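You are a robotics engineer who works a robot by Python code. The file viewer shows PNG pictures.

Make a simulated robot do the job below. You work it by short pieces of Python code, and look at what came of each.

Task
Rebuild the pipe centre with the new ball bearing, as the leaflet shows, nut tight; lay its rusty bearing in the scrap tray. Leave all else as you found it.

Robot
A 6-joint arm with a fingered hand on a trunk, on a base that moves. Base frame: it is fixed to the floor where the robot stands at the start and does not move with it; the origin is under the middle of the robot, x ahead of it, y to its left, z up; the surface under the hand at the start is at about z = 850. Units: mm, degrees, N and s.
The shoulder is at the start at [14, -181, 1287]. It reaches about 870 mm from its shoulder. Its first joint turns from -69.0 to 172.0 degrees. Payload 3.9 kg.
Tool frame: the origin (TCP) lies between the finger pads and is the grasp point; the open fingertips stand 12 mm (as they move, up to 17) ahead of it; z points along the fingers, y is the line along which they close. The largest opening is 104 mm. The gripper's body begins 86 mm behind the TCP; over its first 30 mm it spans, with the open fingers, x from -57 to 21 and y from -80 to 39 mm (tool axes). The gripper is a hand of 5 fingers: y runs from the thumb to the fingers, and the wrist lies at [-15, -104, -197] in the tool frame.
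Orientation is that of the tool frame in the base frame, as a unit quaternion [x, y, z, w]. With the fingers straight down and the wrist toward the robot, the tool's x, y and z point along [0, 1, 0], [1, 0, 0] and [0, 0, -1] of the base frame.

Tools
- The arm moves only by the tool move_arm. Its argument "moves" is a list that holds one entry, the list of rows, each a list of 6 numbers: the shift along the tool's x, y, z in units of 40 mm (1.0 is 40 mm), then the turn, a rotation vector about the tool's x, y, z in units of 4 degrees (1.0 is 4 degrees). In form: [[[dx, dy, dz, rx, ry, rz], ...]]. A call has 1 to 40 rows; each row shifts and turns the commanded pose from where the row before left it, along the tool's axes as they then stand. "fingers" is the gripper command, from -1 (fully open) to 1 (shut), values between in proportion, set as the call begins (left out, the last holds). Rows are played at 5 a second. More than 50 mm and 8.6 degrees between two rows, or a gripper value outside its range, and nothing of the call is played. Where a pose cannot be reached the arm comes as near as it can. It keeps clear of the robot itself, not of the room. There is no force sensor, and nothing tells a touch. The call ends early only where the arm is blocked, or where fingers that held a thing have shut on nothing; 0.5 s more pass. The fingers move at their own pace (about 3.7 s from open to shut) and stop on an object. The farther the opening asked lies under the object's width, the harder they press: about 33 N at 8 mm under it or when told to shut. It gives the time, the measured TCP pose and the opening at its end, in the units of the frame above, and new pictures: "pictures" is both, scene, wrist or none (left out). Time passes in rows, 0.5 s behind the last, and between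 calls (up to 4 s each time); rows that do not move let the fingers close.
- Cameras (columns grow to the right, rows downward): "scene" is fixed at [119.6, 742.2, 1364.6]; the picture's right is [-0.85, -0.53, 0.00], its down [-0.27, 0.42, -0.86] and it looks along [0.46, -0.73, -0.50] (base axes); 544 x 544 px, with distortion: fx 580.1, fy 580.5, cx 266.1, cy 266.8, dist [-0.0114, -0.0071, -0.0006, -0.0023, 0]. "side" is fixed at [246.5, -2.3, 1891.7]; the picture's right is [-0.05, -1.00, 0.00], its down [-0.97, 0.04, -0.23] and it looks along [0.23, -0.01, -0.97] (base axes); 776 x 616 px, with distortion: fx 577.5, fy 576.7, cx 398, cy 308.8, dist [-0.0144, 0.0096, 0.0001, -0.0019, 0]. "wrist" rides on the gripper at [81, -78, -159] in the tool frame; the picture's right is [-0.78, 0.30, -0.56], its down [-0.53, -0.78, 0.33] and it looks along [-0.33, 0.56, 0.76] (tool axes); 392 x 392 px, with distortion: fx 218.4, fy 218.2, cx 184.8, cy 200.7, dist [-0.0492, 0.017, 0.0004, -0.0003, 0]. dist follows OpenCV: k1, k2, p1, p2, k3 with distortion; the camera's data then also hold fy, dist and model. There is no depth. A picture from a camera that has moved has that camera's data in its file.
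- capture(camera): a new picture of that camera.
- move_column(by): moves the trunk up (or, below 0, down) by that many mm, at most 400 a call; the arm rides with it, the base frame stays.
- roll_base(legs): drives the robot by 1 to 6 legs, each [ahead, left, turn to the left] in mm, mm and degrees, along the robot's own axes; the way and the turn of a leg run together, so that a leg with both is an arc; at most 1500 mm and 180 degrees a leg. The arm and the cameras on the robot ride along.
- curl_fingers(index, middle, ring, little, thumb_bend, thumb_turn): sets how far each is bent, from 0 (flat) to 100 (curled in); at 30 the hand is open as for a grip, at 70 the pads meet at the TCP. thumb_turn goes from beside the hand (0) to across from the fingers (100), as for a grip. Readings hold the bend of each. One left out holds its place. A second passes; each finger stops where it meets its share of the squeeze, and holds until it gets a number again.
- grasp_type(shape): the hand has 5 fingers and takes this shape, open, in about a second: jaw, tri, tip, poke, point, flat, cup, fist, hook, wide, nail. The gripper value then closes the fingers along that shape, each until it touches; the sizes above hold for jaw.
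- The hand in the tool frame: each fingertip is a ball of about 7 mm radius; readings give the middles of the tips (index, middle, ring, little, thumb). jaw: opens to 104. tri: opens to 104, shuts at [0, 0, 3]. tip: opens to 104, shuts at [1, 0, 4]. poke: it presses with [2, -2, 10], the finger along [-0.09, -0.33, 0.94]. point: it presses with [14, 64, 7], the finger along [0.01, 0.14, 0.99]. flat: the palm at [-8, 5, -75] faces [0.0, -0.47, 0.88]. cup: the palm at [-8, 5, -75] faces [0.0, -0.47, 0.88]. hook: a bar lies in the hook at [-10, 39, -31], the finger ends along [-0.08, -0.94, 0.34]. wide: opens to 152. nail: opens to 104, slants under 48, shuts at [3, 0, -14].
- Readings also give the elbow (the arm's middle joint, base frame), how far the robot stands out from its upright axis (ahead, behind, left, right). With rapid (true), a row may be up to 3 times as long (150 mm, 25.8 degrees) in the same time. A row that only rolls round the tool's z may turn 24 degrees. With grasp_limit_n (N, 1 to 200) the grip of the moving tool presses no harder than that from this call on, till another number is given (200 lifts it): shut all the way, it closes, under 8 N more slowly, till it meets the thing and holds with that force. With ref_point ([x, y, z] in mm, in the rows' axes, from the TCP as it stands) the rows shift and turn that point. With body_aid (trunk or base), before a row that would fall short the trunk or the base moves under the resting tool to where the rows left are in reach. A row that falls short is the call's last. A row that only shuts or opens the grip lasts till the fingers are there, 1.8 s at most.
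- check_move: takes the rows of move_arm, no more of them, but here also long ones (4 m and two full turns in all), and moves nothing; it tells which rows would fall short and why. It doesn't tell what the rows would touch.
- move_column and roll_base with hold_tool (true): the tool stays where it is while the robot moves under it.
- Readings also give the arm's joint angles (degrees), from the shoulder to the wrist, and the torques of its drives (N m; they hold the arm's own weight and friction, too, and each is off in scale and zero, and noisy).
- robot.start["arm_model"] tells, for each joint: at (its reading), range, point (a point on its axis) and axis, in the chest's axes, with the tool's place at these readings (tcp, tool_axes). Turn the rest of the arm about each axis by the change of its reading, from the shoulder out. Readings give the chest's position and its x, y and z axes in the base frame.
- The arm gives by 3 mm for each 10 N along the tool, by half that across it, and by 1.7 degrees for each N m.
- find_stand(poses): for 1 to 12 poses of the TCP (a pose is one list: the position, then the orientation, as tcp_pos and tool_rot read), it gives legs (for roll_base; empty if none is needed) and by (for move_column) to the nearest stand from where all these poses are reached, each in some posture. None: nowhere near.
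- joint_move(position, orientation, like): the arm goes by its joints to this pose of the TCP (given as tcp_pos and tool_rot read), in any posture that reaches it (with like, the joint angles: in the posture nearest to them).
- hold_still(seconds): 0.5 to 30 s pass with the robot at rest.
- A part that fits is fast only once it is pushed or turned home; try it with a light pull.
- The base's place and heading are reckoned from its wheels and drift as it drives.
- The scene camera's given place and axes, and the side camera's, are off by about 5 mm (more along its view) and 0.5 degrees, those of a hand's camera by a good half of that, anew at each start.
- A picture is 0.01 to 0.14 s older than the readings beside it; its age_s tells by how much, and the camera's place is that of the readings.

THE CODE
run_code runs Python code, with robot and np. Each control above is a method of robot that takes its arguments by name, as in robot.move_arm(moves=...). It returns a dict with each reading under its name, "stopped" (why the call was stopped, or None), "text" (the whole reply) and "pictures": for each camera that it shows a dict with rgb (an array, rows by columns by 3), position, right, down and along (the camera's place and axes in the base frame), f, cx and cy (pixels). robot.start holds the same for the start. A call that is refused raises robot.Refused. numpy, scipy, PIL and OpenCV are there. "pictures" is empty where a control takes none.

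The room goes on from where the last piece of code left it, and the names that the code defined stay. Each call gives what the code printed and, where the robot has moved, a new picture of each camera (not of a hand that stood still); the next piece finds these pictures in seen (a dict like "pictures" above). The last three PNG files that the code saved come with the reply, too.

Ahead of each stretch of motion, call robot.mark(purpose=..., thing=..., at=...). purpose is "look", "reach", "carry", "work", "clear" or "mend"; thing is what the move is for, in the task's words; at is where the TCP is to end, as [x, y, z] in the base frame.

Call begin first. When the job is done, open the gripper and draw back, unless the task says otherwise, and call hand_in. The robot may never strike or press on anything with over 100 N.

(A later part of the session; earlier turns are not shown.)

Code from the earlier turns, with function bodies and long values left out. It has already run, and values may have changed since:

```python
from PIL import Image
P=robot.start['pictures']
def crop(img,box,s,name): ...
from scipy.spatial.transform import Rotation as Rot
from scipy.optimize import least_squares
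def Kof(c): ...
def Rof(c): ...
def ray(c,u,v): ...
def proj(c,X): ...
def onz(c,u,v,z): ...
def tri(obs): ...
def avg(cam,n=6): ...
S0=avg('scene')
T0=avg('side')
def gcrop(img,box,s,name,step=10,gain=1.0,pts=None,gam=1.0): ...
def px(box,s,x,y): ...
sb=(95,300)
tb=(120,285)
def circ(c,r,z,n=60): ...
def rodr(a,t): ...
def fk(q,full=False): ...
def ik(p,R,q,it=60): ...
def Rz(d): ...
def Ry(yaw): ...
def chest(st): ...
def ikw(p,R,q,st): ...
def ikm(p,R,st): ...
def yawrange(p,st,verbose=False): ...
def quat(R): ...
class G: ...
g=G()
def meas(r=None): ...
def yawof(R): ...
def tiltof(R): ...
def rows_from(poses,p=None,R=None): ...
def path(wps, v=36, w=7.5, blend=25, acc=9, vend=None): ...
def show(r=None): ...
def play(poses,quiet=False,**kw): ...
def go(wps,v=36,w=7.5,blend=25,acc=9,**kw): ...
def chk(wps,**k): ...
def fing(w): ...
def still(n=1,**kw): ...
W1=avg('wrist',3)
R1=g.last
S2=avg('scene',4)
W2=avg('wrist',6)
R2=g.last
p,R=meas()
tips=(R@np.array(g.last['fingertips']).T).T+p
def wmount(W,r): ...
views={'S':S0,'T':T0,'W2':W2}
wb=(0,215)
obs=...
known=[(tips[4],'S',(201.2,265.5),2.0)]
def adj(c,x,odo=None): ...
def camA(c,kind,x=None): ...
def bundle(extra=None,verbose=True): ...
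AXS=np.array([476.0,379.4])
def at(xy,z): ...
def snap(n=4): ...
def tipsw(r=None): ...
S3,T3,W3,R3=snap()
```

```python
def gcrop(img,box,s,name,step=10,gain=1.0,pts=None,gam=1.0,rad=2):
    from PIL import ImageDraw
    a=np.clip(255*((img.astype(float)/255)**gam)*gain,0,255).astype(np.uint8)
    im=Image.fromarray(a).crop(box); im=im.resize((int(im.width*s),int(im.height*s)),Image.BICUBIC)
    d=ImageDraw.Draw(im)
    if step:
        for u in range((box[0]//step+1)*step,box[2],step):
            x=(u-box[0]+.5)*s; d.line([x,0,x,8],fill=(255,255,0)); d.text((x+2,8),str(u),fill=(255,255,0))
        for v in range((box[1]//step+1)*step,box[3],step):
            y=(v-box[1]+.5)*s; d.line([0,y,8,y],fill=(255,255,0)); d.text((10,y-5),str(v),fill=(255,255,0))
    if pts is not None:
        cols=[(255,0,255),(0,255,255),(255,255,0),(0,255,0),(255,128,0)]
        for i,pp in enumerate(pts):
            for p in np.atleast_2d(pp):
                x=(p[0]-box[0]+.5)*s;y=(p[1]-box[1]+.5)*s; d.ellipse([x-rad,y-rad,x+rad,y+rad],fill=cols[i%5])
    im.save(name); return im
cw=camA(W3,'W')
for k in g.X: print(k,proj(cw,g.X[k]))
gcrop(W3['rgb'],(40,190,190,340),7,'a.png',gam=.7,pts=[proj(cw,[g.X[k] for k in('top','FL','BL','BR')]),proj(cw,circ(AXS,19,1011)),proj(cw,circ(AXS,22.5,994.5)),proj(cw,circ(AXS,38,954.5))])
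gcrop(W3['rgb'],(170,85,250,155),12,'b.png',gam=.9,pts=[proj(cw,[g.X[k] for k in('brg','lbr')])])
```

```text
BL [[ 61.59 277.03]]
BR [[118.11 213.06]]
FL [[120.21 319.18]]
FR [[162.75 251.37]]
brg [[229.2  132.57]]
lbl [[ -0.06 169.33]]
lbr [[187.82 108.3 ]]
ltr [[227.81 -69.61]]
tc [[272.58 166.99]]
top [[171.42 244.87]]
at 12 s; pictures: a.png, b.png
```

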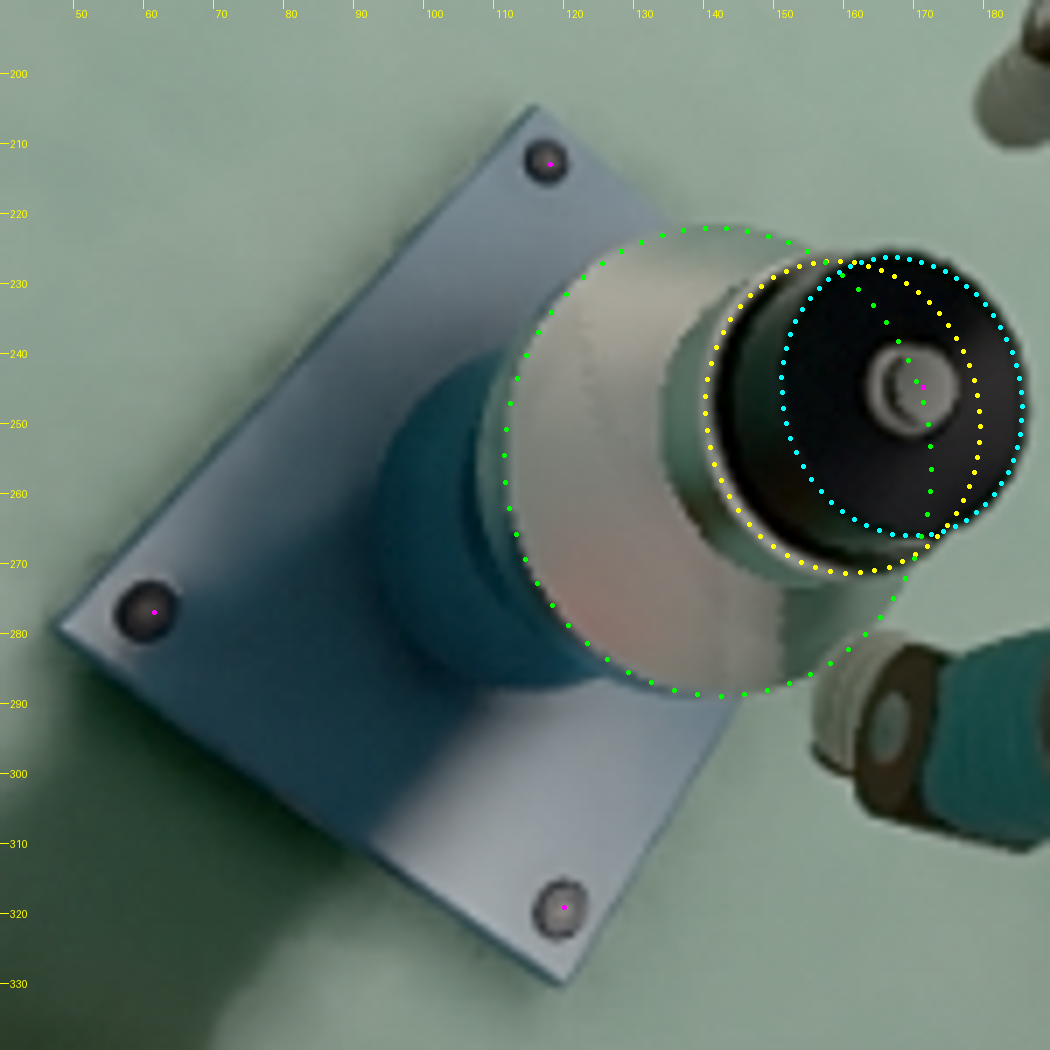

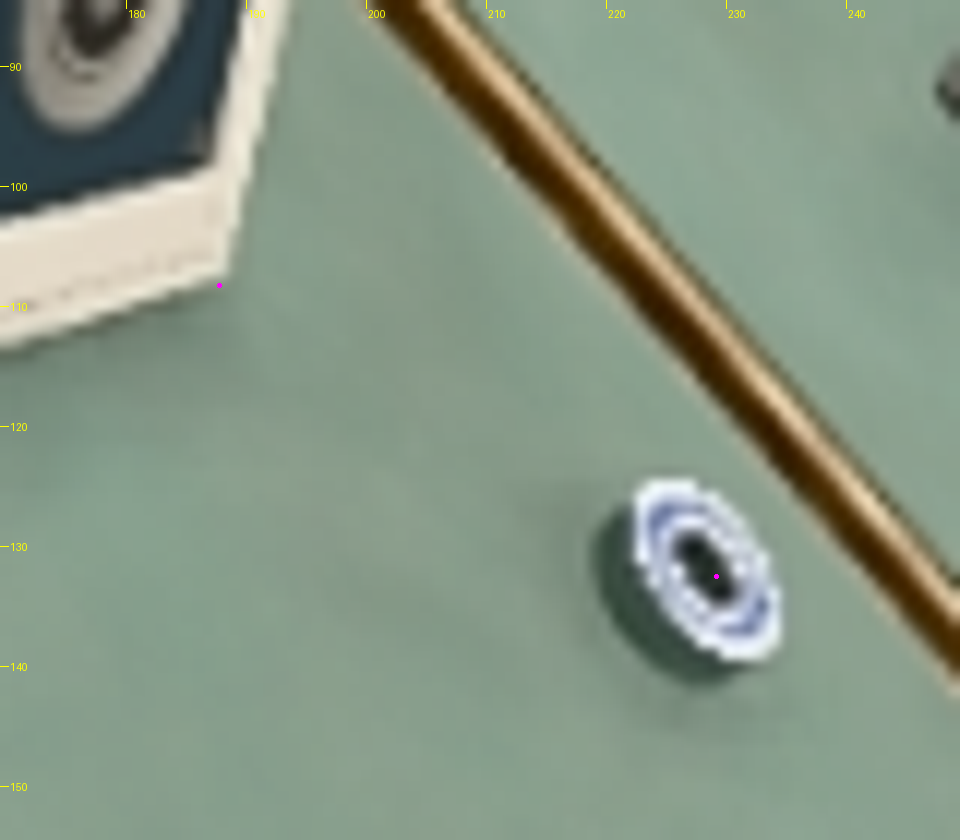

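```python
M0p=np.array([81.3,-78,-158.7]);M0R=Rot.from_matrix([wmount(W,r)[1] for W,r in((P['wrist'],robot.start),(W1,R1),(W2,R2),(W3,R3))]).mean().as_matrix()
def wcam(p,R,x=None):
    c={k:W2[k] for k in('f','fy','cx','cy','dist')};c['position']=p+R@M0p;c['right'],c['down'],c['along']=M0R@R.T
    return adj(c,(g.x if x is None else x)[12:18])
def toolpose(W,r):
    p1,Ra=meas(r);Rb=Rof(W).T@M0R;p2=W['position']-Rb@M0p
    return (p1+p2)/2,Rot.from_matrix([Ra,Rb]).mean().as_matrix()
for W,r in((P['wrist'],robot.start),(W1,R1),(W2,R2),(W3,R3)):
    Rb=Rof(W).T@M0R;print(meas(r)[0],W['position']-Rb@M0p,tiltof(meas(r)[1]),tiltof(Rb),yawof(meas(r)[1]),yawof(Rb))
wv={'W2':toolpose(W2,R2),'W3':toolpose(W3,R3)}
b3=(40,190)
obs+=[('top','W3',px(b3,7,924,388)),('BR','W3',px(b3,7,546,161)),('BL','W3',px(b3,7,147,611)),('FL','W3',px(b3,7,560,909)),('brg','W3',px((170,85),12,706,569)),('lbr','W3',px((170,85),12,226,273))]
wknown=[(np.array([8.8,40.3,3.9]),(184.9,204.3),1.2),(np.array([-9.6,39.7,3.6]),(199.0,213.0),1.2)]
def bundle(extra=None,verbose=True):
    names=sorted({o[0] for o in obs});wn=list(wv);nw=len(wn)
    def cams(x):
        C={'S':camA(S0,'S',x),'T':camA(T0,'T',x)};TP={}
        for i,k in enumerate(wn):
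            d=x[21+6*i:27+6*i];TP[k]=(wv[k][0]+d[:3],Rot.from_rotvec(np.radians(d[3:])).as_matrix()@wv[k][1]);C[k]=wcam(*TP[k],x)
        return C,TP
    x0=np.r_[g.x,np.zeros(6*nw)];C0,_=cams(x0)
    X0=[g.X[k] if k in g.X else tri([(C0[v],*uv) for n,v,uv in obs if n==k])[0] for k in names]
    def res(x):
        C,TP=cams(x);X=dict(zip(names,x[21+6*nw:].reshape(-1,3)));r=[]
        for n,v,uv in obs:r+=list((proj(C[v],X[n])[0]-uv)/(0.3 if n[0] not in 'l' and n!='tc' else .8))
        for Xk,v,uv,s in known:r+=list((proj(C[v],Xk)[0]-uv)/s)
        ct=wcam(np.zeros(3),np.eye(3),x)
        for Xk,uv,s in wknown:r+=list((proj(ct,Xk)[0]-uv)/s)
        r+=list(x[:21+6*nw]/np.array([3.5,3.5,7,.35,.35,.35]*2+[2,2,3,.25,.25,.25]+[10,10,.7]+[.7,.7,.7,.12,.12,.12]*nw))
        sc=np.array([X[k] for k in('FR','FL','BL','BR')]);r+=list((sc[:,2]-sc[:,2].mean())/.2)+list((sc[:,:2].mean(0)-X['top'][:2])/.3)
        r+=[(X['tc'][2]-X['lbr'][2])/2,(X['tc'][2]-X['lbl'][2])/2]
        if extra:r+=list(extra(X,C,TP))
        return np.array(r)
    s=least_squares(res,np.r_[x0,np.ravel(X0)]);g.x=s.x[:21];g.X=dict(zip(names,s.x[21+6*nw:].reshape(-1,3)));g.C,g.TP=cams(s.x)
    sd=np.sqrt(np.diag(np.linalg.inv(s.jac.T@s.jac)))
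    if verbose:
        print('cost',s.cost,'n',len(s.fun)-len(s.x));print(g.x[:18].reshape(3,6),g.x[18:]);print(s.x[21:21+6*nw].reshape(-1,6))
        for k,e in zip(names,sd[21+6*nw:].reshape(-1,3)):print(k,g.X[k],e)
    return s
s=bundle()
```

```text
[ 495.  -524.6  938.8] [ 496.24 -525.01  937.17] [-0.08  0.08] [-0.03  0.06] 5.731308806565906e-05 0.02527575001687011
[ 477.5 -328.1 1078.8] [ 478.87 -328.21 1078.21] [ 0.13 -0.09] [ 0.17 -0.09] -70.07707452008371 -70.16303544336265
[ 470.9  320.7 1078.5] [ 470.98  321.14 1076.46] [ 0.18 -0.18] [ 0.13 -0.11] -54.97769785234833 -54.905094160312736
[ 476.1  377.8 1030.2] [ 476.33  379.46 1031.13] [-0.23 -0.04] [-0.23 -0.08] -69.71849321124502 -69.73024002374076
cost 8.908557293487704 n 46
[[ 0.36  1.9   3.74  0.04  0.15 -0.07]
 [ 0.49 -1.15  0.75  0.04 -0.3  -0.02]
 [ 0.28 -1.92 -1.17  0.11 -0.13  0.11]] [ 6.19 -4.93  0.38]
[[ 0.12 -0.06  0.22  0.05 -0.02  0.02]
 [-0.17  0.01 -0.05 -0.03  0.09 -0.04]]
BL [515.98 444.27 863.63] [1.06 1.52 2.54]
BR [535.21 328.1  863.66] [1.   1.6  2.54]
FL [419.68 428.57 863.64] [1.11 1.53 2.53]
FR [438.58 312.33 863.7 ] [1.02 1.64 2.53]
brg [522.92 -74.22 865.51] [2.02 3.36 2.91]
lbl [676.84 412.03 855.42] [2.16 1.96 3.11]
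lbr [636.5   -5.73 854.33] [2.2  3.33 3.17]
ltr [ 783.76  -19.57 1115.9 ] [2.77 3.45 2.32]
tc [ 347.38 -185.    853.58] [2.81 4.21 3.11]
top [ 477.3   378.39 1014.81] [0.9  1.47 1.79]
at 12 s; pictures: none, as the robot has not moved
```

```python
AXS=np.array([477.2,378.8])
go([(at(AXS,1007),Ry(-75))],fingers=fing(56))
still(1,fingers=1.0)
S4,T4,W4,R4=snap();tp=toolpose(W4,R4);print(tp[0],tiltof(tp[1]))
cw=wcam(*tp)
gcrop(W4['rgb'],(120,170,240,290),8,'a.png',gam=.7,pts=[proj(cw,[g.X[k] for k in('top','FL','BL','BR')]),proj(cw,circ(g.X['top'],19.3,1010.7)),proj(cw,circ(g.X['top'],22.5,994.5)),proj(cw,(tp[1]@np.array(R4['fingertips']).T).T+tp[0])])
```

```text
t 13.4 stop None p [ 476.4  379.2 1007.9] yaw -75.1 tilt [-0.03  0.23] err [-0.8  0.4  0.9] dyaw -0.1 w 55.4
  tips [[8.3, 34.5, 4.2], [-9.7, 35.2, 2.8], [-25.5, -7.1, -55.1], [-37.6, -7.7, -62.3], [-1.3, -36.1, 2.8]] bend [49.0, 49.0, 95.0, 96.0, 49.0, 100.0]
  q [32.6, -8.8, 0.0, 81.9, -48.0, -110.2, 75.9] tq [16.62, -1.39, -1.37, 5.29, -1.24, 0.14, -0.09] trunk [-434.0, 23.0]
t 15.4 stop None p [ 476.5  379.1 1007.9] yaw -74.9 tilt [-0.03  0.23] err [-0.7  0.3  0.9] dyaw 0.1 w 27.7
  tips [[7.9, 24.1, 3.7], [-9.0, 23.0, 3.3], [-25.3, -6.7, -60.9], [-35.5, -7.8, -67.2], [-1.2, -21.3, 3.4]] bend [57.0, 58.0, 99.0, 100.0, 58.0, 100.0]
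  q [32.6, -8.8, 0.0, 81.9, -48.0, -110.1, 75.9] tq [16.53, -1.6, -1.39, 5.8, -1.19, 0.2, -0.11] trunk [-434.0, 23.0]
[ 477.39  380.23 1007.46] [-0.04  0.21]
at 15 s; pictures: scene, wrist, side, a.png
```

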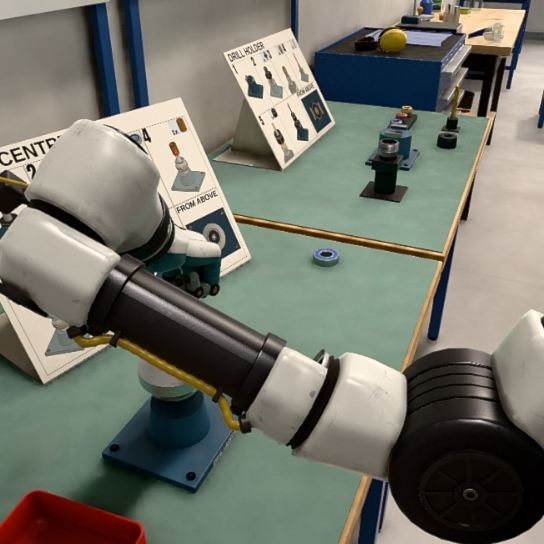

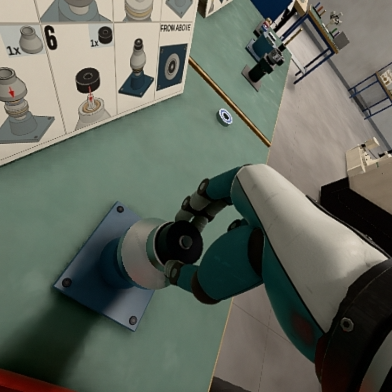

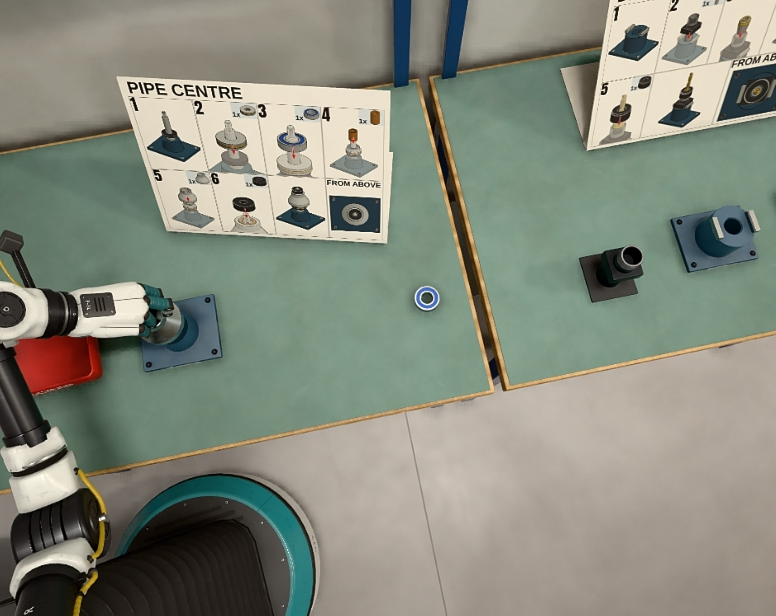

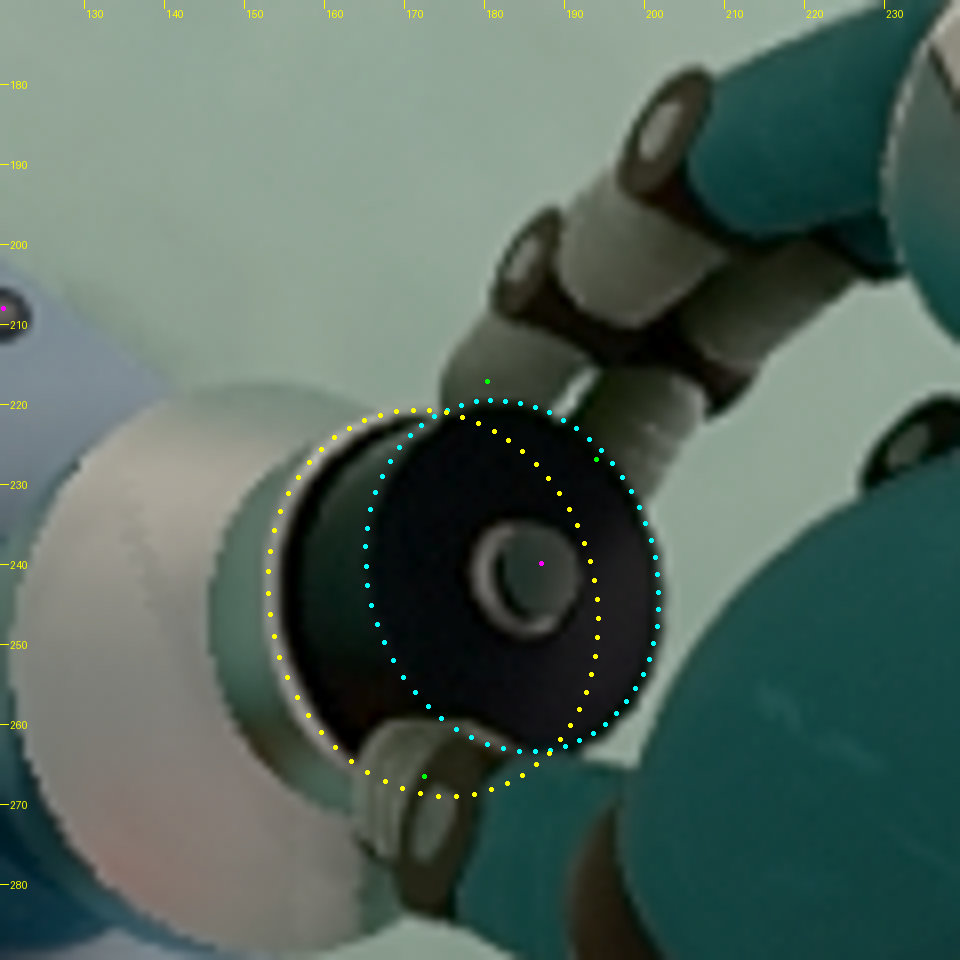

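```python
def turn_poses(dyaw,dz=0,piv=(0,1.2),w=8.4,acc=3):
    c=g.p+g.R@np.array([piv[0],piv[1],0]);A=abs(dyaw)
    n=1
    while True:
        st=np.minimum(w,acc*np.minimum(np.arange(1,n+1),np.arange(n,0,-1)))
        if st.sum()>=A:break
        n+=1
    f=np.cumsum(st)/st.sum();out=[]
    for t in f:
        Z=Rz(dyaw*t);out.append((c+Z@(g.p-c)+[0,0,dz*t],Z@g.R))
    return out
robot.mark(purpose='work',thing='nut (unscrew)',at=[477,378,1008])
play(turn_poses(170,1.0,(-0.2,1.2)))
S5,T5,W5,R5=snap();tp=toolpose(W5,R5);print(tp[0],tiltof(tp[1]),g.p)
cw=wcam(*tp);cs=g.C['S'];tw=(tp[1]@np.array(R5['fingertips']).T).T+tp[0]
gcrop(W5['rgb'],(50,170,220,340),6,'a.png',gam=.7,pts=[proj(cw,[g.X[k] for k in('top','FL','BL','BR','FR')]),proj(cw,circ(g.X['top'],19.3,1010.7)),proj(cw,circ(g.X['top'],22.5,994.5)),proj(cw,tw)])
gcrop(S5['rgb'],(125,280,215,370),11,'b.png',gam=.7,pts=[proj(cs,g.X['top']),proj(cs,circ(g.X['top'],19.3,1010.7)),proj(cs,circ(g.X['top'],22.5,994.5)),proj(cs,tw)])
```

```text
t 20.5 stop None p [ 478.   377.2 1007.9] yaw 95.5 tilt [0.22 0.24] err [ 0.78  0.82 -0.1 ] dyaw 0.5 w 25.3
  tips [[9.0, 21.6, 3.5], [-11.2, 22.3, 2.3], [-25.8, -5.6, -65.0], [-37.3, -6.4, -70.2], [1.9, -22.1, 3.3]] bend [58.0, 59.0, 100.0, 100.0, 57.0, 100.0]
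  q [34.1, 24.1, 0.0, 88.7, 63.2, -110.4, -62.6] tq [14.51, 4.71, -1.38, 4.27, -0.53, -0.03, -0.17] trunk [-434.0, 23.0]
[ 478.35  377.35 1007.68] [0.17 0.18] [ 477.22  376.38 1008.  ]
at 21 s; pictures: scene, wrist, side, a.png, b.png
```

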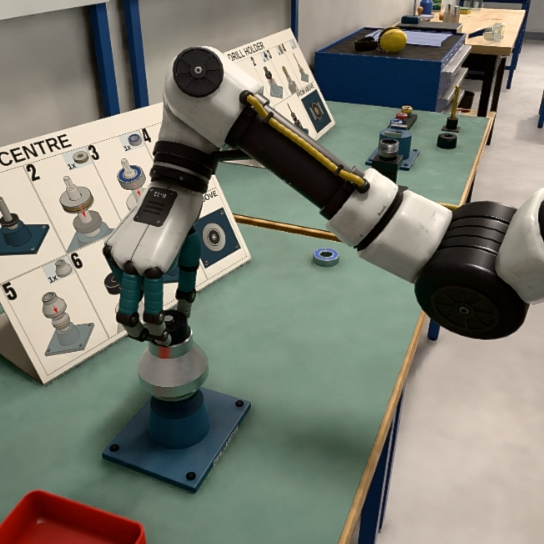

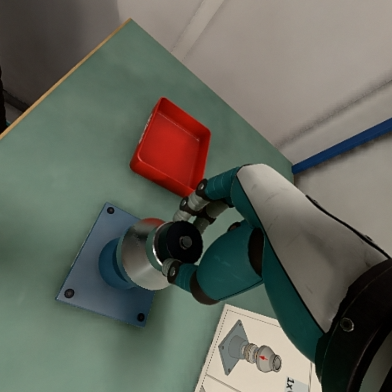

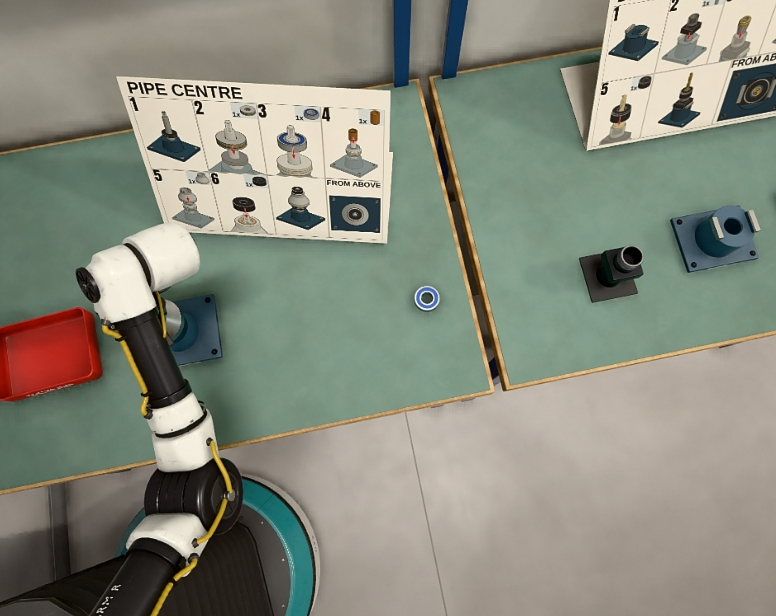

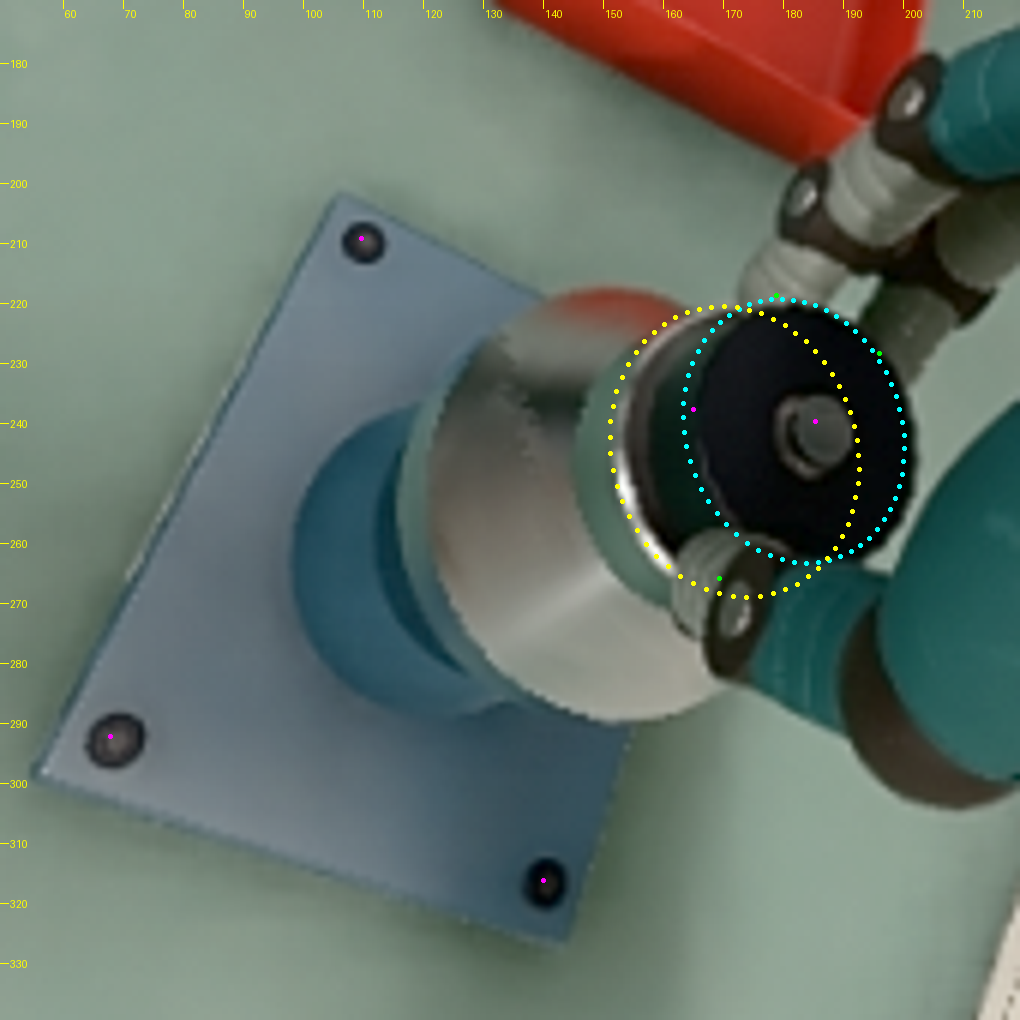

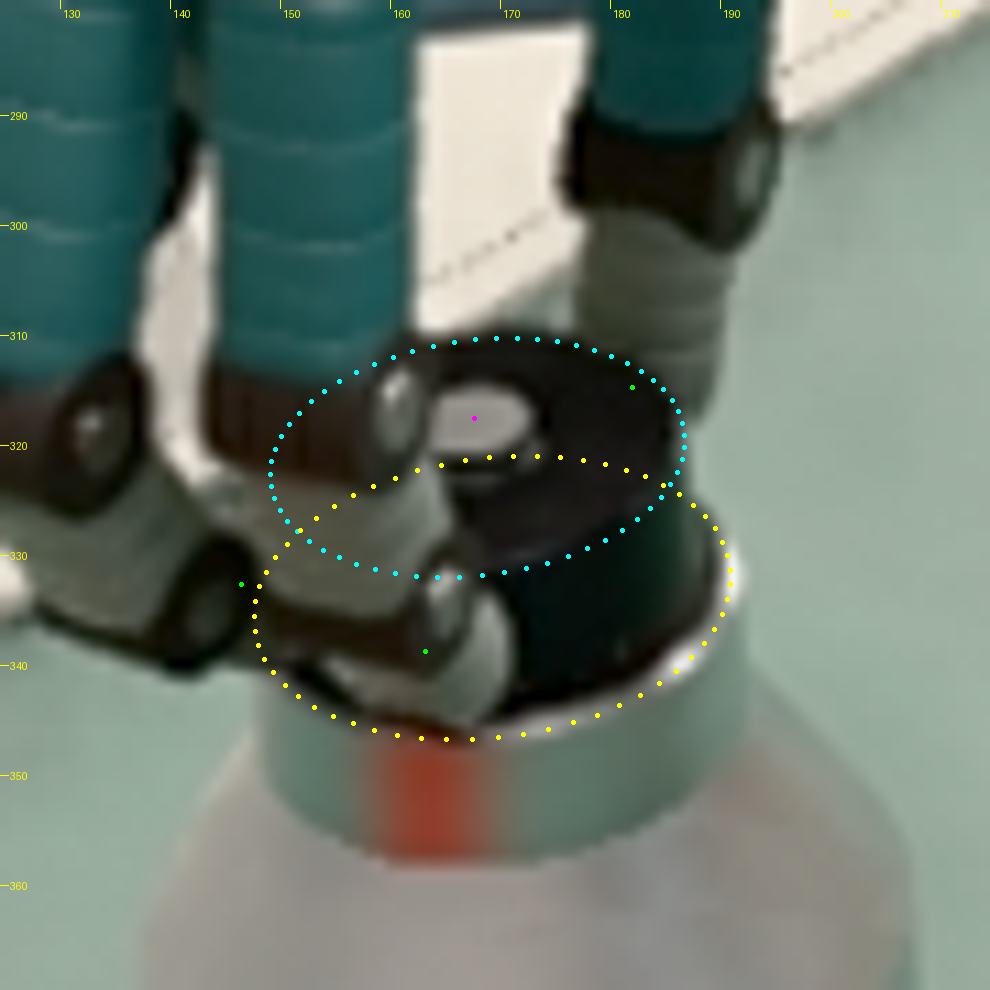

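```python
def edge_v(img,us,v0,v1):
    out=[]
    for u in us:
        col=img[v0:v1,u].astype(float).mean(1);hi=col[:2].mean();lo=col[-2:].mean();mid=(hi+lo)/2
        k=np.where((col[:-1]-mid)*(col[1:]-mid)<=0)[0]
        k=k[np.argmax(np.abs(col[k]-col[k+1]))];out.append(v0+k+(col[k]-mid)/(col[k]-col[k+1]))
    return np.array(out)
us=range(164,177)
e0=edge_v(S0['rgb'],us,304,314);e5=edge_v(S5['rgb'],us,304,314);print(e0,e5,(e0-e5).mean())
print('px per mm z',proj(cs,at(AXS,1010))-proj(cs,at(AXS,1011)))
def side_by_side(ims,box,s,name,gam=.6):
    L=[gcrop(i,box,s,name,gam=gam) for i in ims];o=Image.new('RGB',(sum(i.width for i in L),L[0].height));x=0
    for i in L:o.paste(i,(x,0));x+=i.width
    o.save(name)
side_by_side([S0['rgb'],S5['rgb']],(145,300,195,350),14,'a.png')
side_by_side([W4['rgb'],W5['rgb']],(145,210,210,275),11,'b.png',gam=.5)
wv['W4']=toolpose(W4,R4);wv['W5']=toolpose(W5,R5)
b5=(50,170)
obs+=[('top','W4',px((120,170),8,541,570)),('top','W5',px(b5,6,822,432)),('FL','W5',px(b5,6,364,242)),('FR','W5',px(b5,6,116,740)),('BR','W5',px(b5,6,545,884))]
s=bundle()
```

```text
[310.59 310.41 309.96 309.65 309.1  308.43 307.74 307.31 307.24 309.09 309.53 310.19 310.63] [309.84 309.85 309.48 309.36 308.86 308.36 307.82 307.62 307.35 306.9  308.31 309.5  309.6 ] 0.5413087764664423
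px per mm z [[0.08 0.79]]
cost 10.580151692696822 n 56
[[ 0.48  1.79  3.79  0.07  0.14 -0.07]
 [ 0.39 -1.28  1.47  0.07 -0.28 -0.03]
 [-0.14 -2.79 -1.02  0.18 -0.15  0.16]] [ 7.05 -5.2   0.39]
[[ 0.1  -0.09  0.15  0.05 -0.04  0.02]
 [-0.21  0.14 -0.11 -0.04  0.08 -0.04]
 [ 0.31 -0.25  0.03  0.    0.    0.  ]
 [-0.3   0.12  0.08 -0.03 -0.05  0.  ]]
BL [516.46 444.24 863.57] [0.65 0.67 1.89]
BR [535.61 328.09 863.58] [0.63 0.59 1.89]
FL [420.14 428.53 863.59] [0.61 0.63 1.89]
FR [439.13 312.43 863.65] [0.57 0.6  1.89]
brg [523.39 -73.92 865.34] [1.9  2.6  2.39]
lbl [677.23 412.06 855.27] [1.97 1.39 2.56]
lbr [636.87  -5.45 854.14] [2.07 2.66 2.67]
ltr [ 784.22  -19.36 1115.45] [2.65 2.89 1.94]
tc [ 347.98 -184.67  853.42] [2.68 3.44 2.6 ]
top [ 477.9   378.32 1014.7 ] [0.43 0.45 1.21]
at 21 s; pictures: a.png, b.png
```

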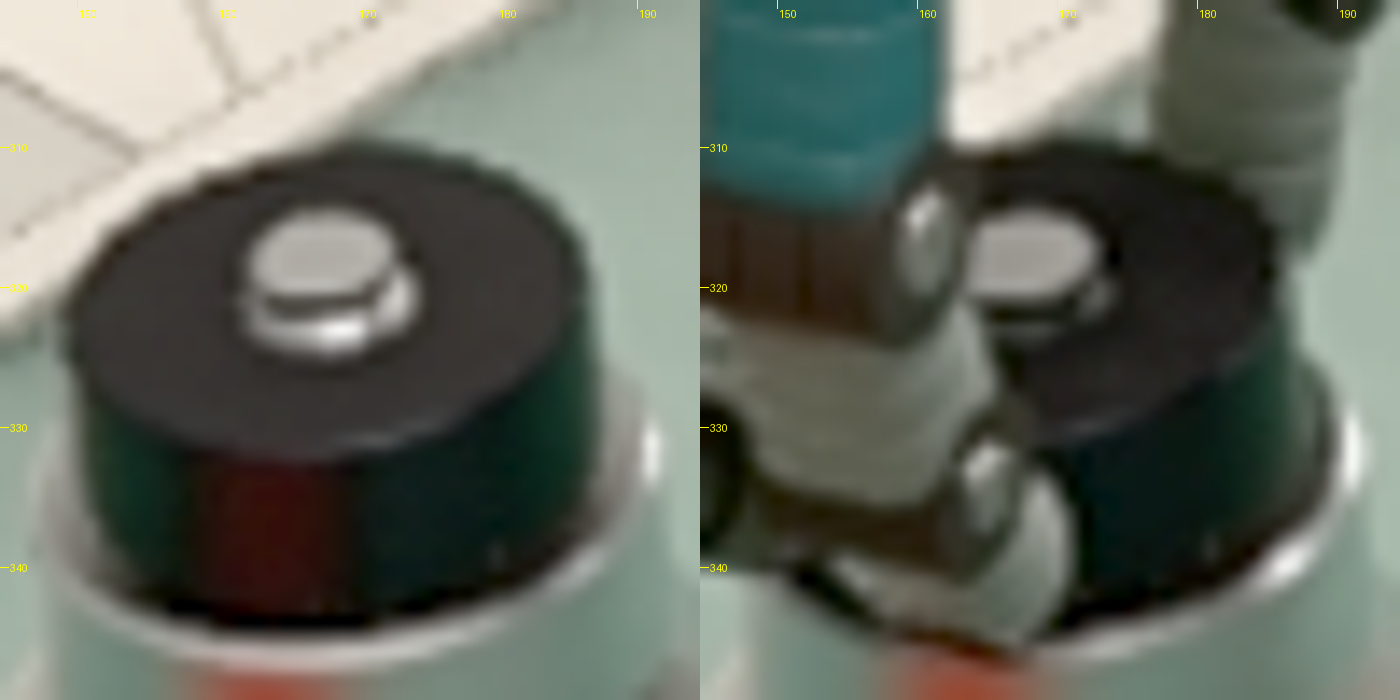

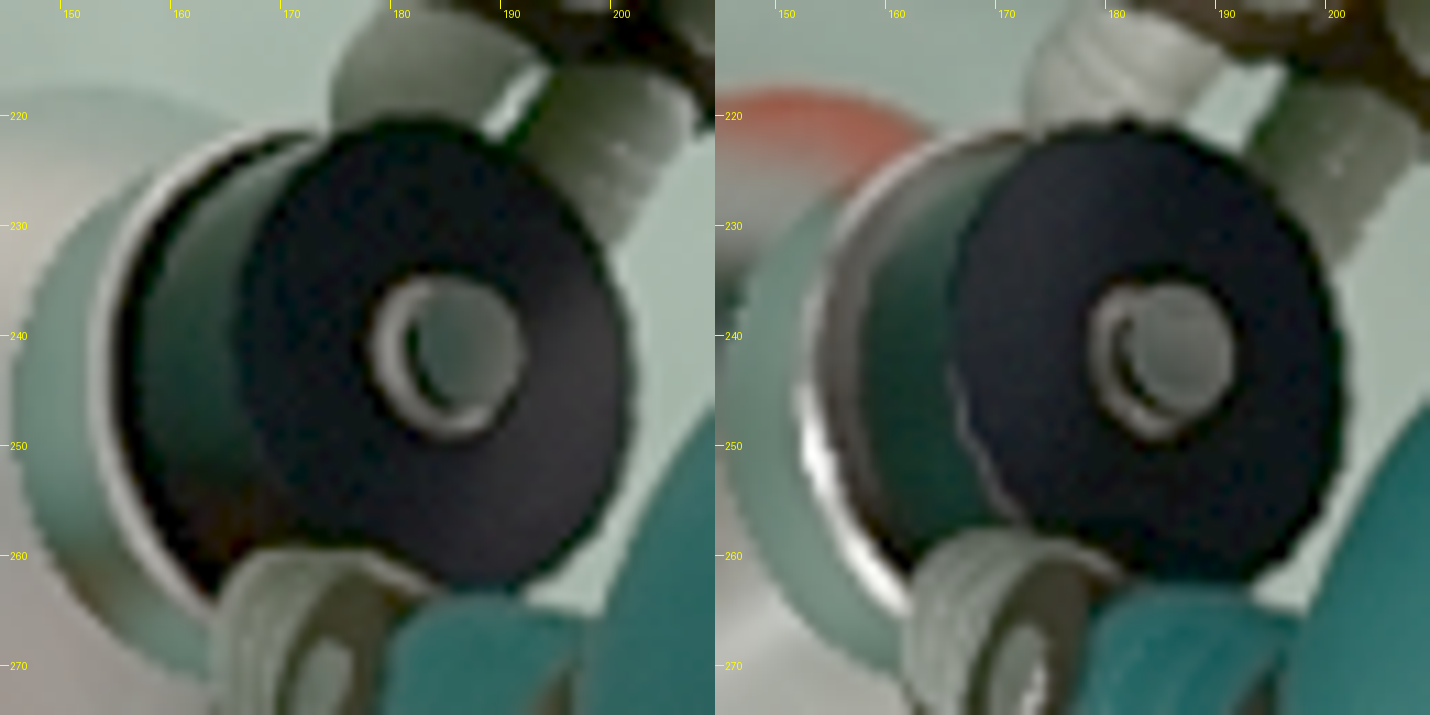

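```python
print(S0['rgb'][305:314,162:180].mean(2).round().astype(int));print(S5['rgb'][305:314,162:180].mean(2).round().astype(int))
from scipy.ndimage import map_coordinates
def edgefit(img,cam,c,r,z,angs,sign=-1,half=2.5,ch=None):
    # returns edge points (px) found along outward normals; sign=-1: darker inside
    G_=img.astype(float).mean(2) if ch is None else ch
    a=np.radians(np.array(angs,float));f=lambda a:proj(cam,np.c_[c[0]+r*np.cos(a),c[1]+r*np.sin(a),np.full(len(a),z)])
    p=f(a);t=f(a+.01)-p;n=np.c_[t[:,1],-t[:,0]];n/=np.linalg.norm(n,axis=1)[:,None];pc=proj(cam,at(c,z))[0];n*=np.sign(((p-pc)*n).sum(1))[:,None]
    s=np.arange(-half,half+.01,.1);out=[]
    for pi,ni in zip(p,n):
        q=pi+np.outer(s,ni);v=np.log(np.maximum(map_coordinates(G_,[q[:,1],q[:,0]],order=3),1)+25);d=np.gradient(v)
        d=np.abs(d) if sign==0 else -sign*d
        k=np.argmax(d);w=np.maximum(d-.5*d[k],0)*(np.abs(s-s[k])<1.2);out.append(pi+ni*(w@s)/(w.sum()+1e-12))
    return np.array(out)
def fitcirc(data,c,r,z,free):
    # data: list of (cam,pts)
    def un(x):
        d=dict(x=c[0],y=c[1],r=r,z=z);d.update(zip(free,x));return d
    def res(x):
        d=un(x);o=[]
        for cam,pts in data:
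            E=proj(cam,circ((d['x'],d['y']),d['r'],d['z'],360));Tn=np.roll(E,-1,0)-np.roll(E,1,0);Nn=np.c_[Tn[:,1],-Tn[:,0]];Nn/=np.linalg.norm(Nn,axis=1)[:,None]
            k=np.argmin(((pts[:,None]-E[None])**2).sum(2),1);o+=list(((pts-E[k])*Nn[k]).sum(1))
        return np.array(o)
    d0=dict(x=c[0],y=c[1],r=r,z=z);s=least_squares(res,[d0[k] for k in free],loss='soft_l1',f_scale=.3,diff_step=1e-5)
    d=un(s.x);return {k:round(float(v),2) for k,v in d.items()},round(float(np.std(s.fun)),2)
cs=g.C['S'];AXS=g.X['top'][:2].copy()
def nutz(S,z0,angs=np.arange(-72,-33,2)):
    e=edgefit(S['rgb'],cs,AXS,19.3,z0,angs);return fitcirc([(cs,e)],AXS,19.3,z0,'z')
print(nutz(S0,1011),nutz(S5,1011))
e=edgefit(S0['rgb'],cs,AXS,19.3,1011,np.arange(-130,40,4));print(fitcirc([(cs,e)],AXS,19.3,1011,'zr'))
```

```text
[[183 191 178 183 206 203 206 208 209 205 177 153 117  83  93  99 100 100]
 [157 163 203 208 207 203 205 210 205 164 127 109  92  94 101  98 104 104]
 [199 206 208 206 210 206 201 183 137 119 109 100 103 112 109 112 111 110]
 [210 209 207 207 207 187 161 133 105  99  94 103 110 114 110 114 113 114]
 [210 211 211 199 169 148 118  85  67  72  88 103 111 115 116 118 116 118]
 [213 200 174 137 106  79  48  31  27  30  37  44  54  68  98 111 114 121]
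 [123  71  53  39  30  23  16  16  18  18  18  17  18  21  31  35  46  89]
 [ 32  11  11  13  15  17  18  19  20  20  20  19  19  18  17  15  15  27]
 [ 14  17  19  19  18  17  17  17  19  19  20  20  19  21  21  21  20  17]]
[[ 74 161 181 186 209 206 209 212 212 207 180 160 127 102  94  67  39  32]
 [ 81 185 213 212 211 207 209 214 206 166 131 116  90  86  86  47  32  31]
 [ 97 213 218 215 214 210 206 186 137 123 110  91  85  96  93  44  29  30]
 [ 94 207 222 218 215 191 164 133 102  99  84  82  87 104 101  46  26  26]
 [ 76 184 215 199 155 132  98  65  46  47  47  52  59  91  87  44  27  23]
 [ 27  70  85  77  50  44  29  15   9  10  12  14  16  32  32  23  25  22]
 [ 17  18  18  11   4   6   6   6   7   7   7   7   5   4   2   4  13  21]
 [ 17  19  17   9   7   8   9   8   7   8   8   7   7   5   4   4   4   6]
 [ 27  18  18   9   5   6   7   6   7   7   7   7   6   6   5   5   4   3]]
({'x': 477.9, 'y': 378.32, 'r': 19.3, 'z': 1010.97}, 0.27) ({'x': 477.9, 'y': 378.32, 'r': 19.3, 'z': 1011.53}, 0.19)
({'x': 477.9, 'y': 378.32, 'r': 18.9, 'z': 1010.9}, 0.24)
at 21 s; pictures: none, as the robot has not moved
```

```python
g.p=g.p+[0.5,0.5,0.3]
g.nz=1011.55; g.hist=[1010.97,1011.53]; g.errs=[]
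def roll_poses(dyaw,w,acc): return turn_poses(dyaw,0,(0,0),w,acc)
def unscrew_stroke(pull=2.5):
    zg=g.nz-3.7
    # open, swing back
    p0,R0=g.p,g.R;y=yawof(R0)
    ps=[(p0,R0),(at(AXS,zg),Ry(y-6))]
    g.p,g.R=ps[-1];ps+=roll_poses(-75-(y-6),18,9);g.p,g.R=p0,R0
    r=play(ps,quiet=True,fingers=fing(54));g.errs.append((yawof(g.R),meas()[0]-g.p))
    if r['stopped']:return None
    print('back',meas()[0]-g.p,round(yawof(meas()[1]),1),r['grip_width'],r['clock'])
    p0,R0=g.p,g.R
    ps=[(p0,R0)]+roll_poses(162,13,6.5);ps+=[(p0+[0,0,(.7+pull)*.6],Ry(92)),(p0+[0,0,.7+pull],Ry(95))]
    r=play(ps,fingers=1.0,grasp_limit_n=20)
    if r['stopped']:return None
    S=avg('scene',3);g.S=S
    best=None
    for z0 in (g.nz+.7,g.nz+.7+pull):
        d,e=nutz(S,z0);print(d,e)
        if best is None or e<best[1]:best=(d['z'],e)
    return best[0]
robot.mark(purpose='work',thing='nut (unscrew)',at=[478,378,1011])
z=unscrew_stroke();print(z)
side_by_side([S5['rgb'],g.S['rgb']],(145,300,195,350),14,'a.png')
```

```text
back [-1.1  -0.12 -2.65] -75.1 54.1 24.5
t 29.2 stop None p [ 477.8  378.  1007.9] yaw 94.9 tilt [-0.01  0.34] err [-0.1  -0.32 -3.15] dyaw -0.1 w 29.9
  tips [[8.6, 22.3, 3.7], [-9.0, 21.9, 3.7], [-25.5, -4.1, -65.5], [-37.3, -6.1, -71.0], [0.3, -23.7, 3.2]] bend [58.0, 58.0, 100.0, 100.0, 57.0, 100.0]
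  q [34.0, 24.1, 0.0, 89.0, 63.3, -110.3, -62.0] tq [17.66, 5.01, -1.36, 6.1, 0.12, 0.06, -0.13] trunk [-434.0, 23.0]
{'x': 477.9, 'y': 378.32, 'r': 19.3, 'z': 1012.13} 0.14
{'x': 477.9, 'y': 378.32, 'r': 19.3, 'z': 1012.25} 0.08
1012.25
at 29 s; pictures: scene, wrist, side, a.png
```

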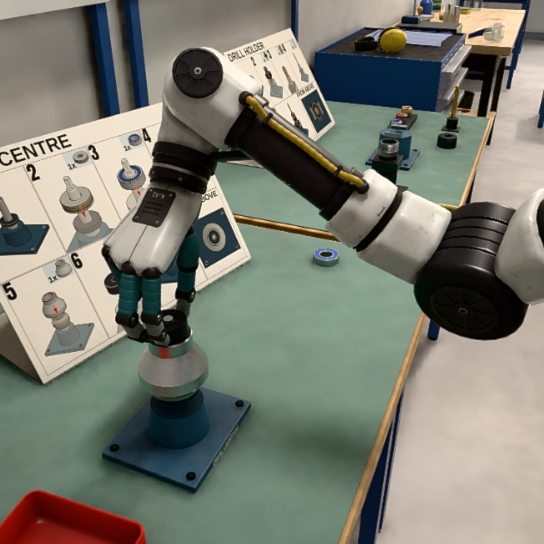

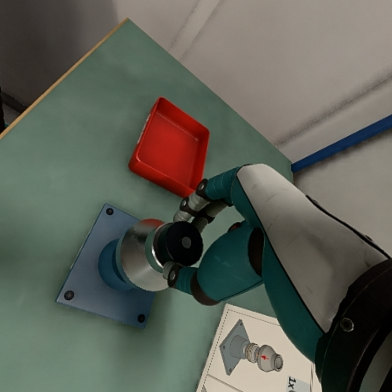

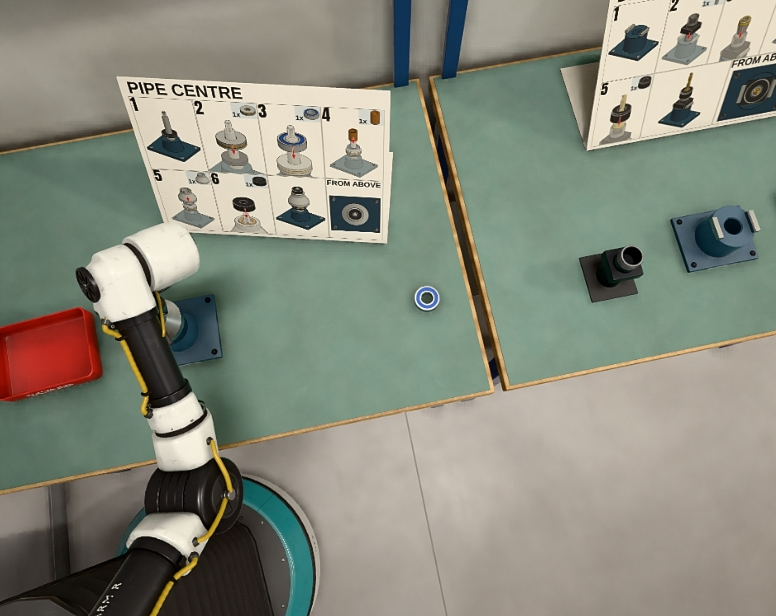

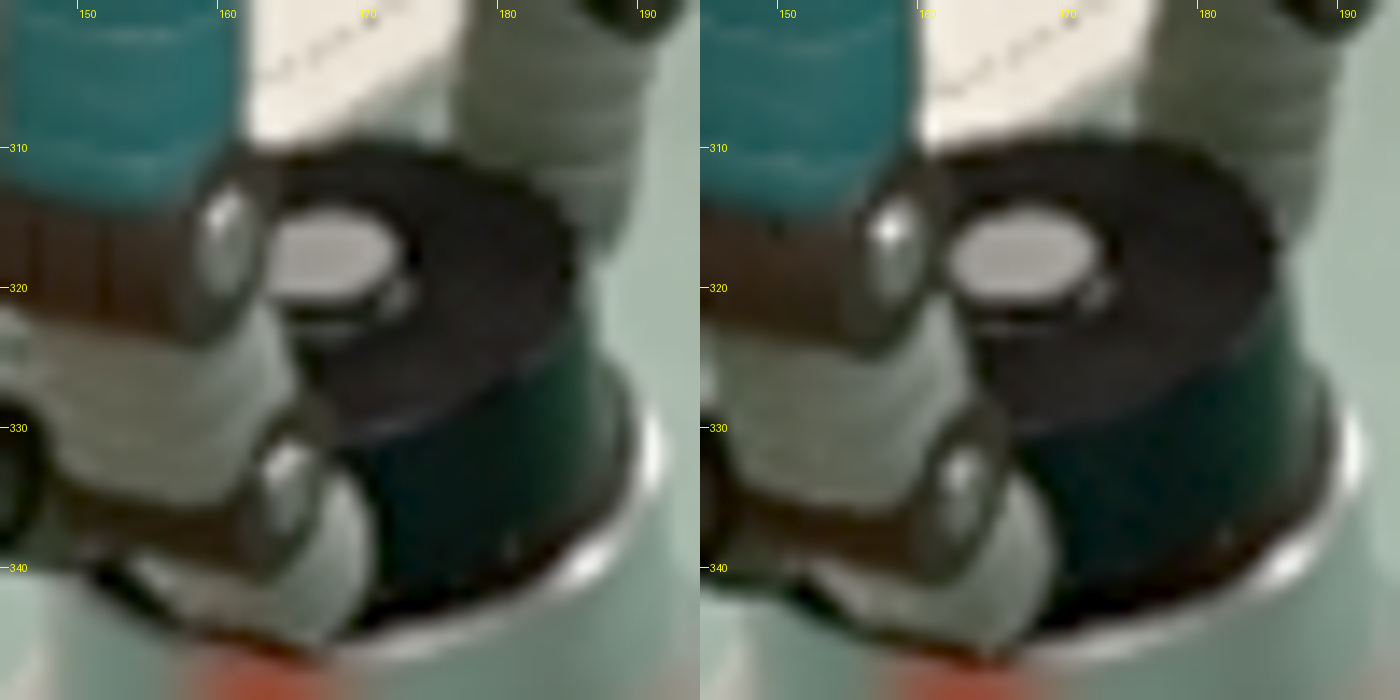

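```python
def tp_now():
    W=robot.capture(camera='wrist')['pictures']['wrist'];return toolpose(W,g.last)
def unscrew_stroke(pull=2.5):
    zg=g.nz-3.5
    p0,R0=g.p,g.R;y=yawof(R0)
    ps=[(p0,R0),(at(AXS,zg),Ry(y-6))]
    g.p,g.R=ps[-1];ps+=roll_poses(-75-(y-6),18,9);g.p,g.R=p0,R0
    r=play(ps,quiet=True,fingers=fing(54));e=tp_now()[0]-g.p;g.errs.append((yawof(g.R),e))
    if r['stopped']:return None
    print('back',meas()[0]-g.p,e,round(yawof(meas()[1]),1),r['grip_width'],r['clock'],r['joint angles'])
    p0,R0=g.p,g.R
    ps=[(p0,R0)]+roll_poses(162,13,6.5);ps+=[(p0+[0,0,(.7+pull)*.6],Ry(92)),(p0+[0,0,.7+pull],Ry(95))]
    r=play(ps,fingers=1.0,grasp_limit_n=20);print('  tp err',tp_now()[0]-g.p)
    if r['stopped']:return None
    S=avg('scene',3);g.S=S
    best=None
    for z0 in (g.nz+.7,g.nz+.7+pull):
        d,e=nutz(S,z0);print(d,e)
        if best is None or e<best[1]:best=(d['z'],e)
    return best[0]
g.nz=1012.2;g.hist.append(g.nz);Sp=g.S
z=unscrew_stroke();print(z)
side_by_side([Sp['rgb'],g.S['rgb']],(145,300,195,350),14,'a.png')
```

```text
back [-1.1   0.68 -1.  ] [-1.35  0.59 -1.27] -74.9 54.2 33.1 [32.2, -8.7, 0.0, 82.4, -48.0, -110.0, 76.0]
t 37.9 stop None p [ 478.5  378.  1008.2] yaw 95.3 tilt [-0.13  0.34] err [ 0.6  -0.32 -3.7 ] dyaw 0.3 w 27.8
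  tips [[8.1, 21.8, 4.7], [-10.0, 20.8, 4.2], [-24.9, -5.3, -64.9], [-37.7, -6.0, -69.6], [-0.9, -25.2, 3.1]] bend [58.0, 59.0, 100.0, 100.0, 58.0, 100.0]
  q [33.9, 24.1, 0.0, 89.3, 63.5, -110.5, -61.8] tq [17.34, 5.31, -1.34, 6.41, 0.12, -0.38, -0.02] trunk [-434.0, 23.0]
  tp err [ 0.52  0.01 -3.29]
{'x': 477.9, 'y': 378.32, 'r': 19.3, 'z': 1012.74} 0.14
{'x': 477.9, 'y': 378.32, 'r': 19.3, 'z': 1012.85} 0.08
1012.85
at 38 s; pictures: scene, wrist, side, a.png
```

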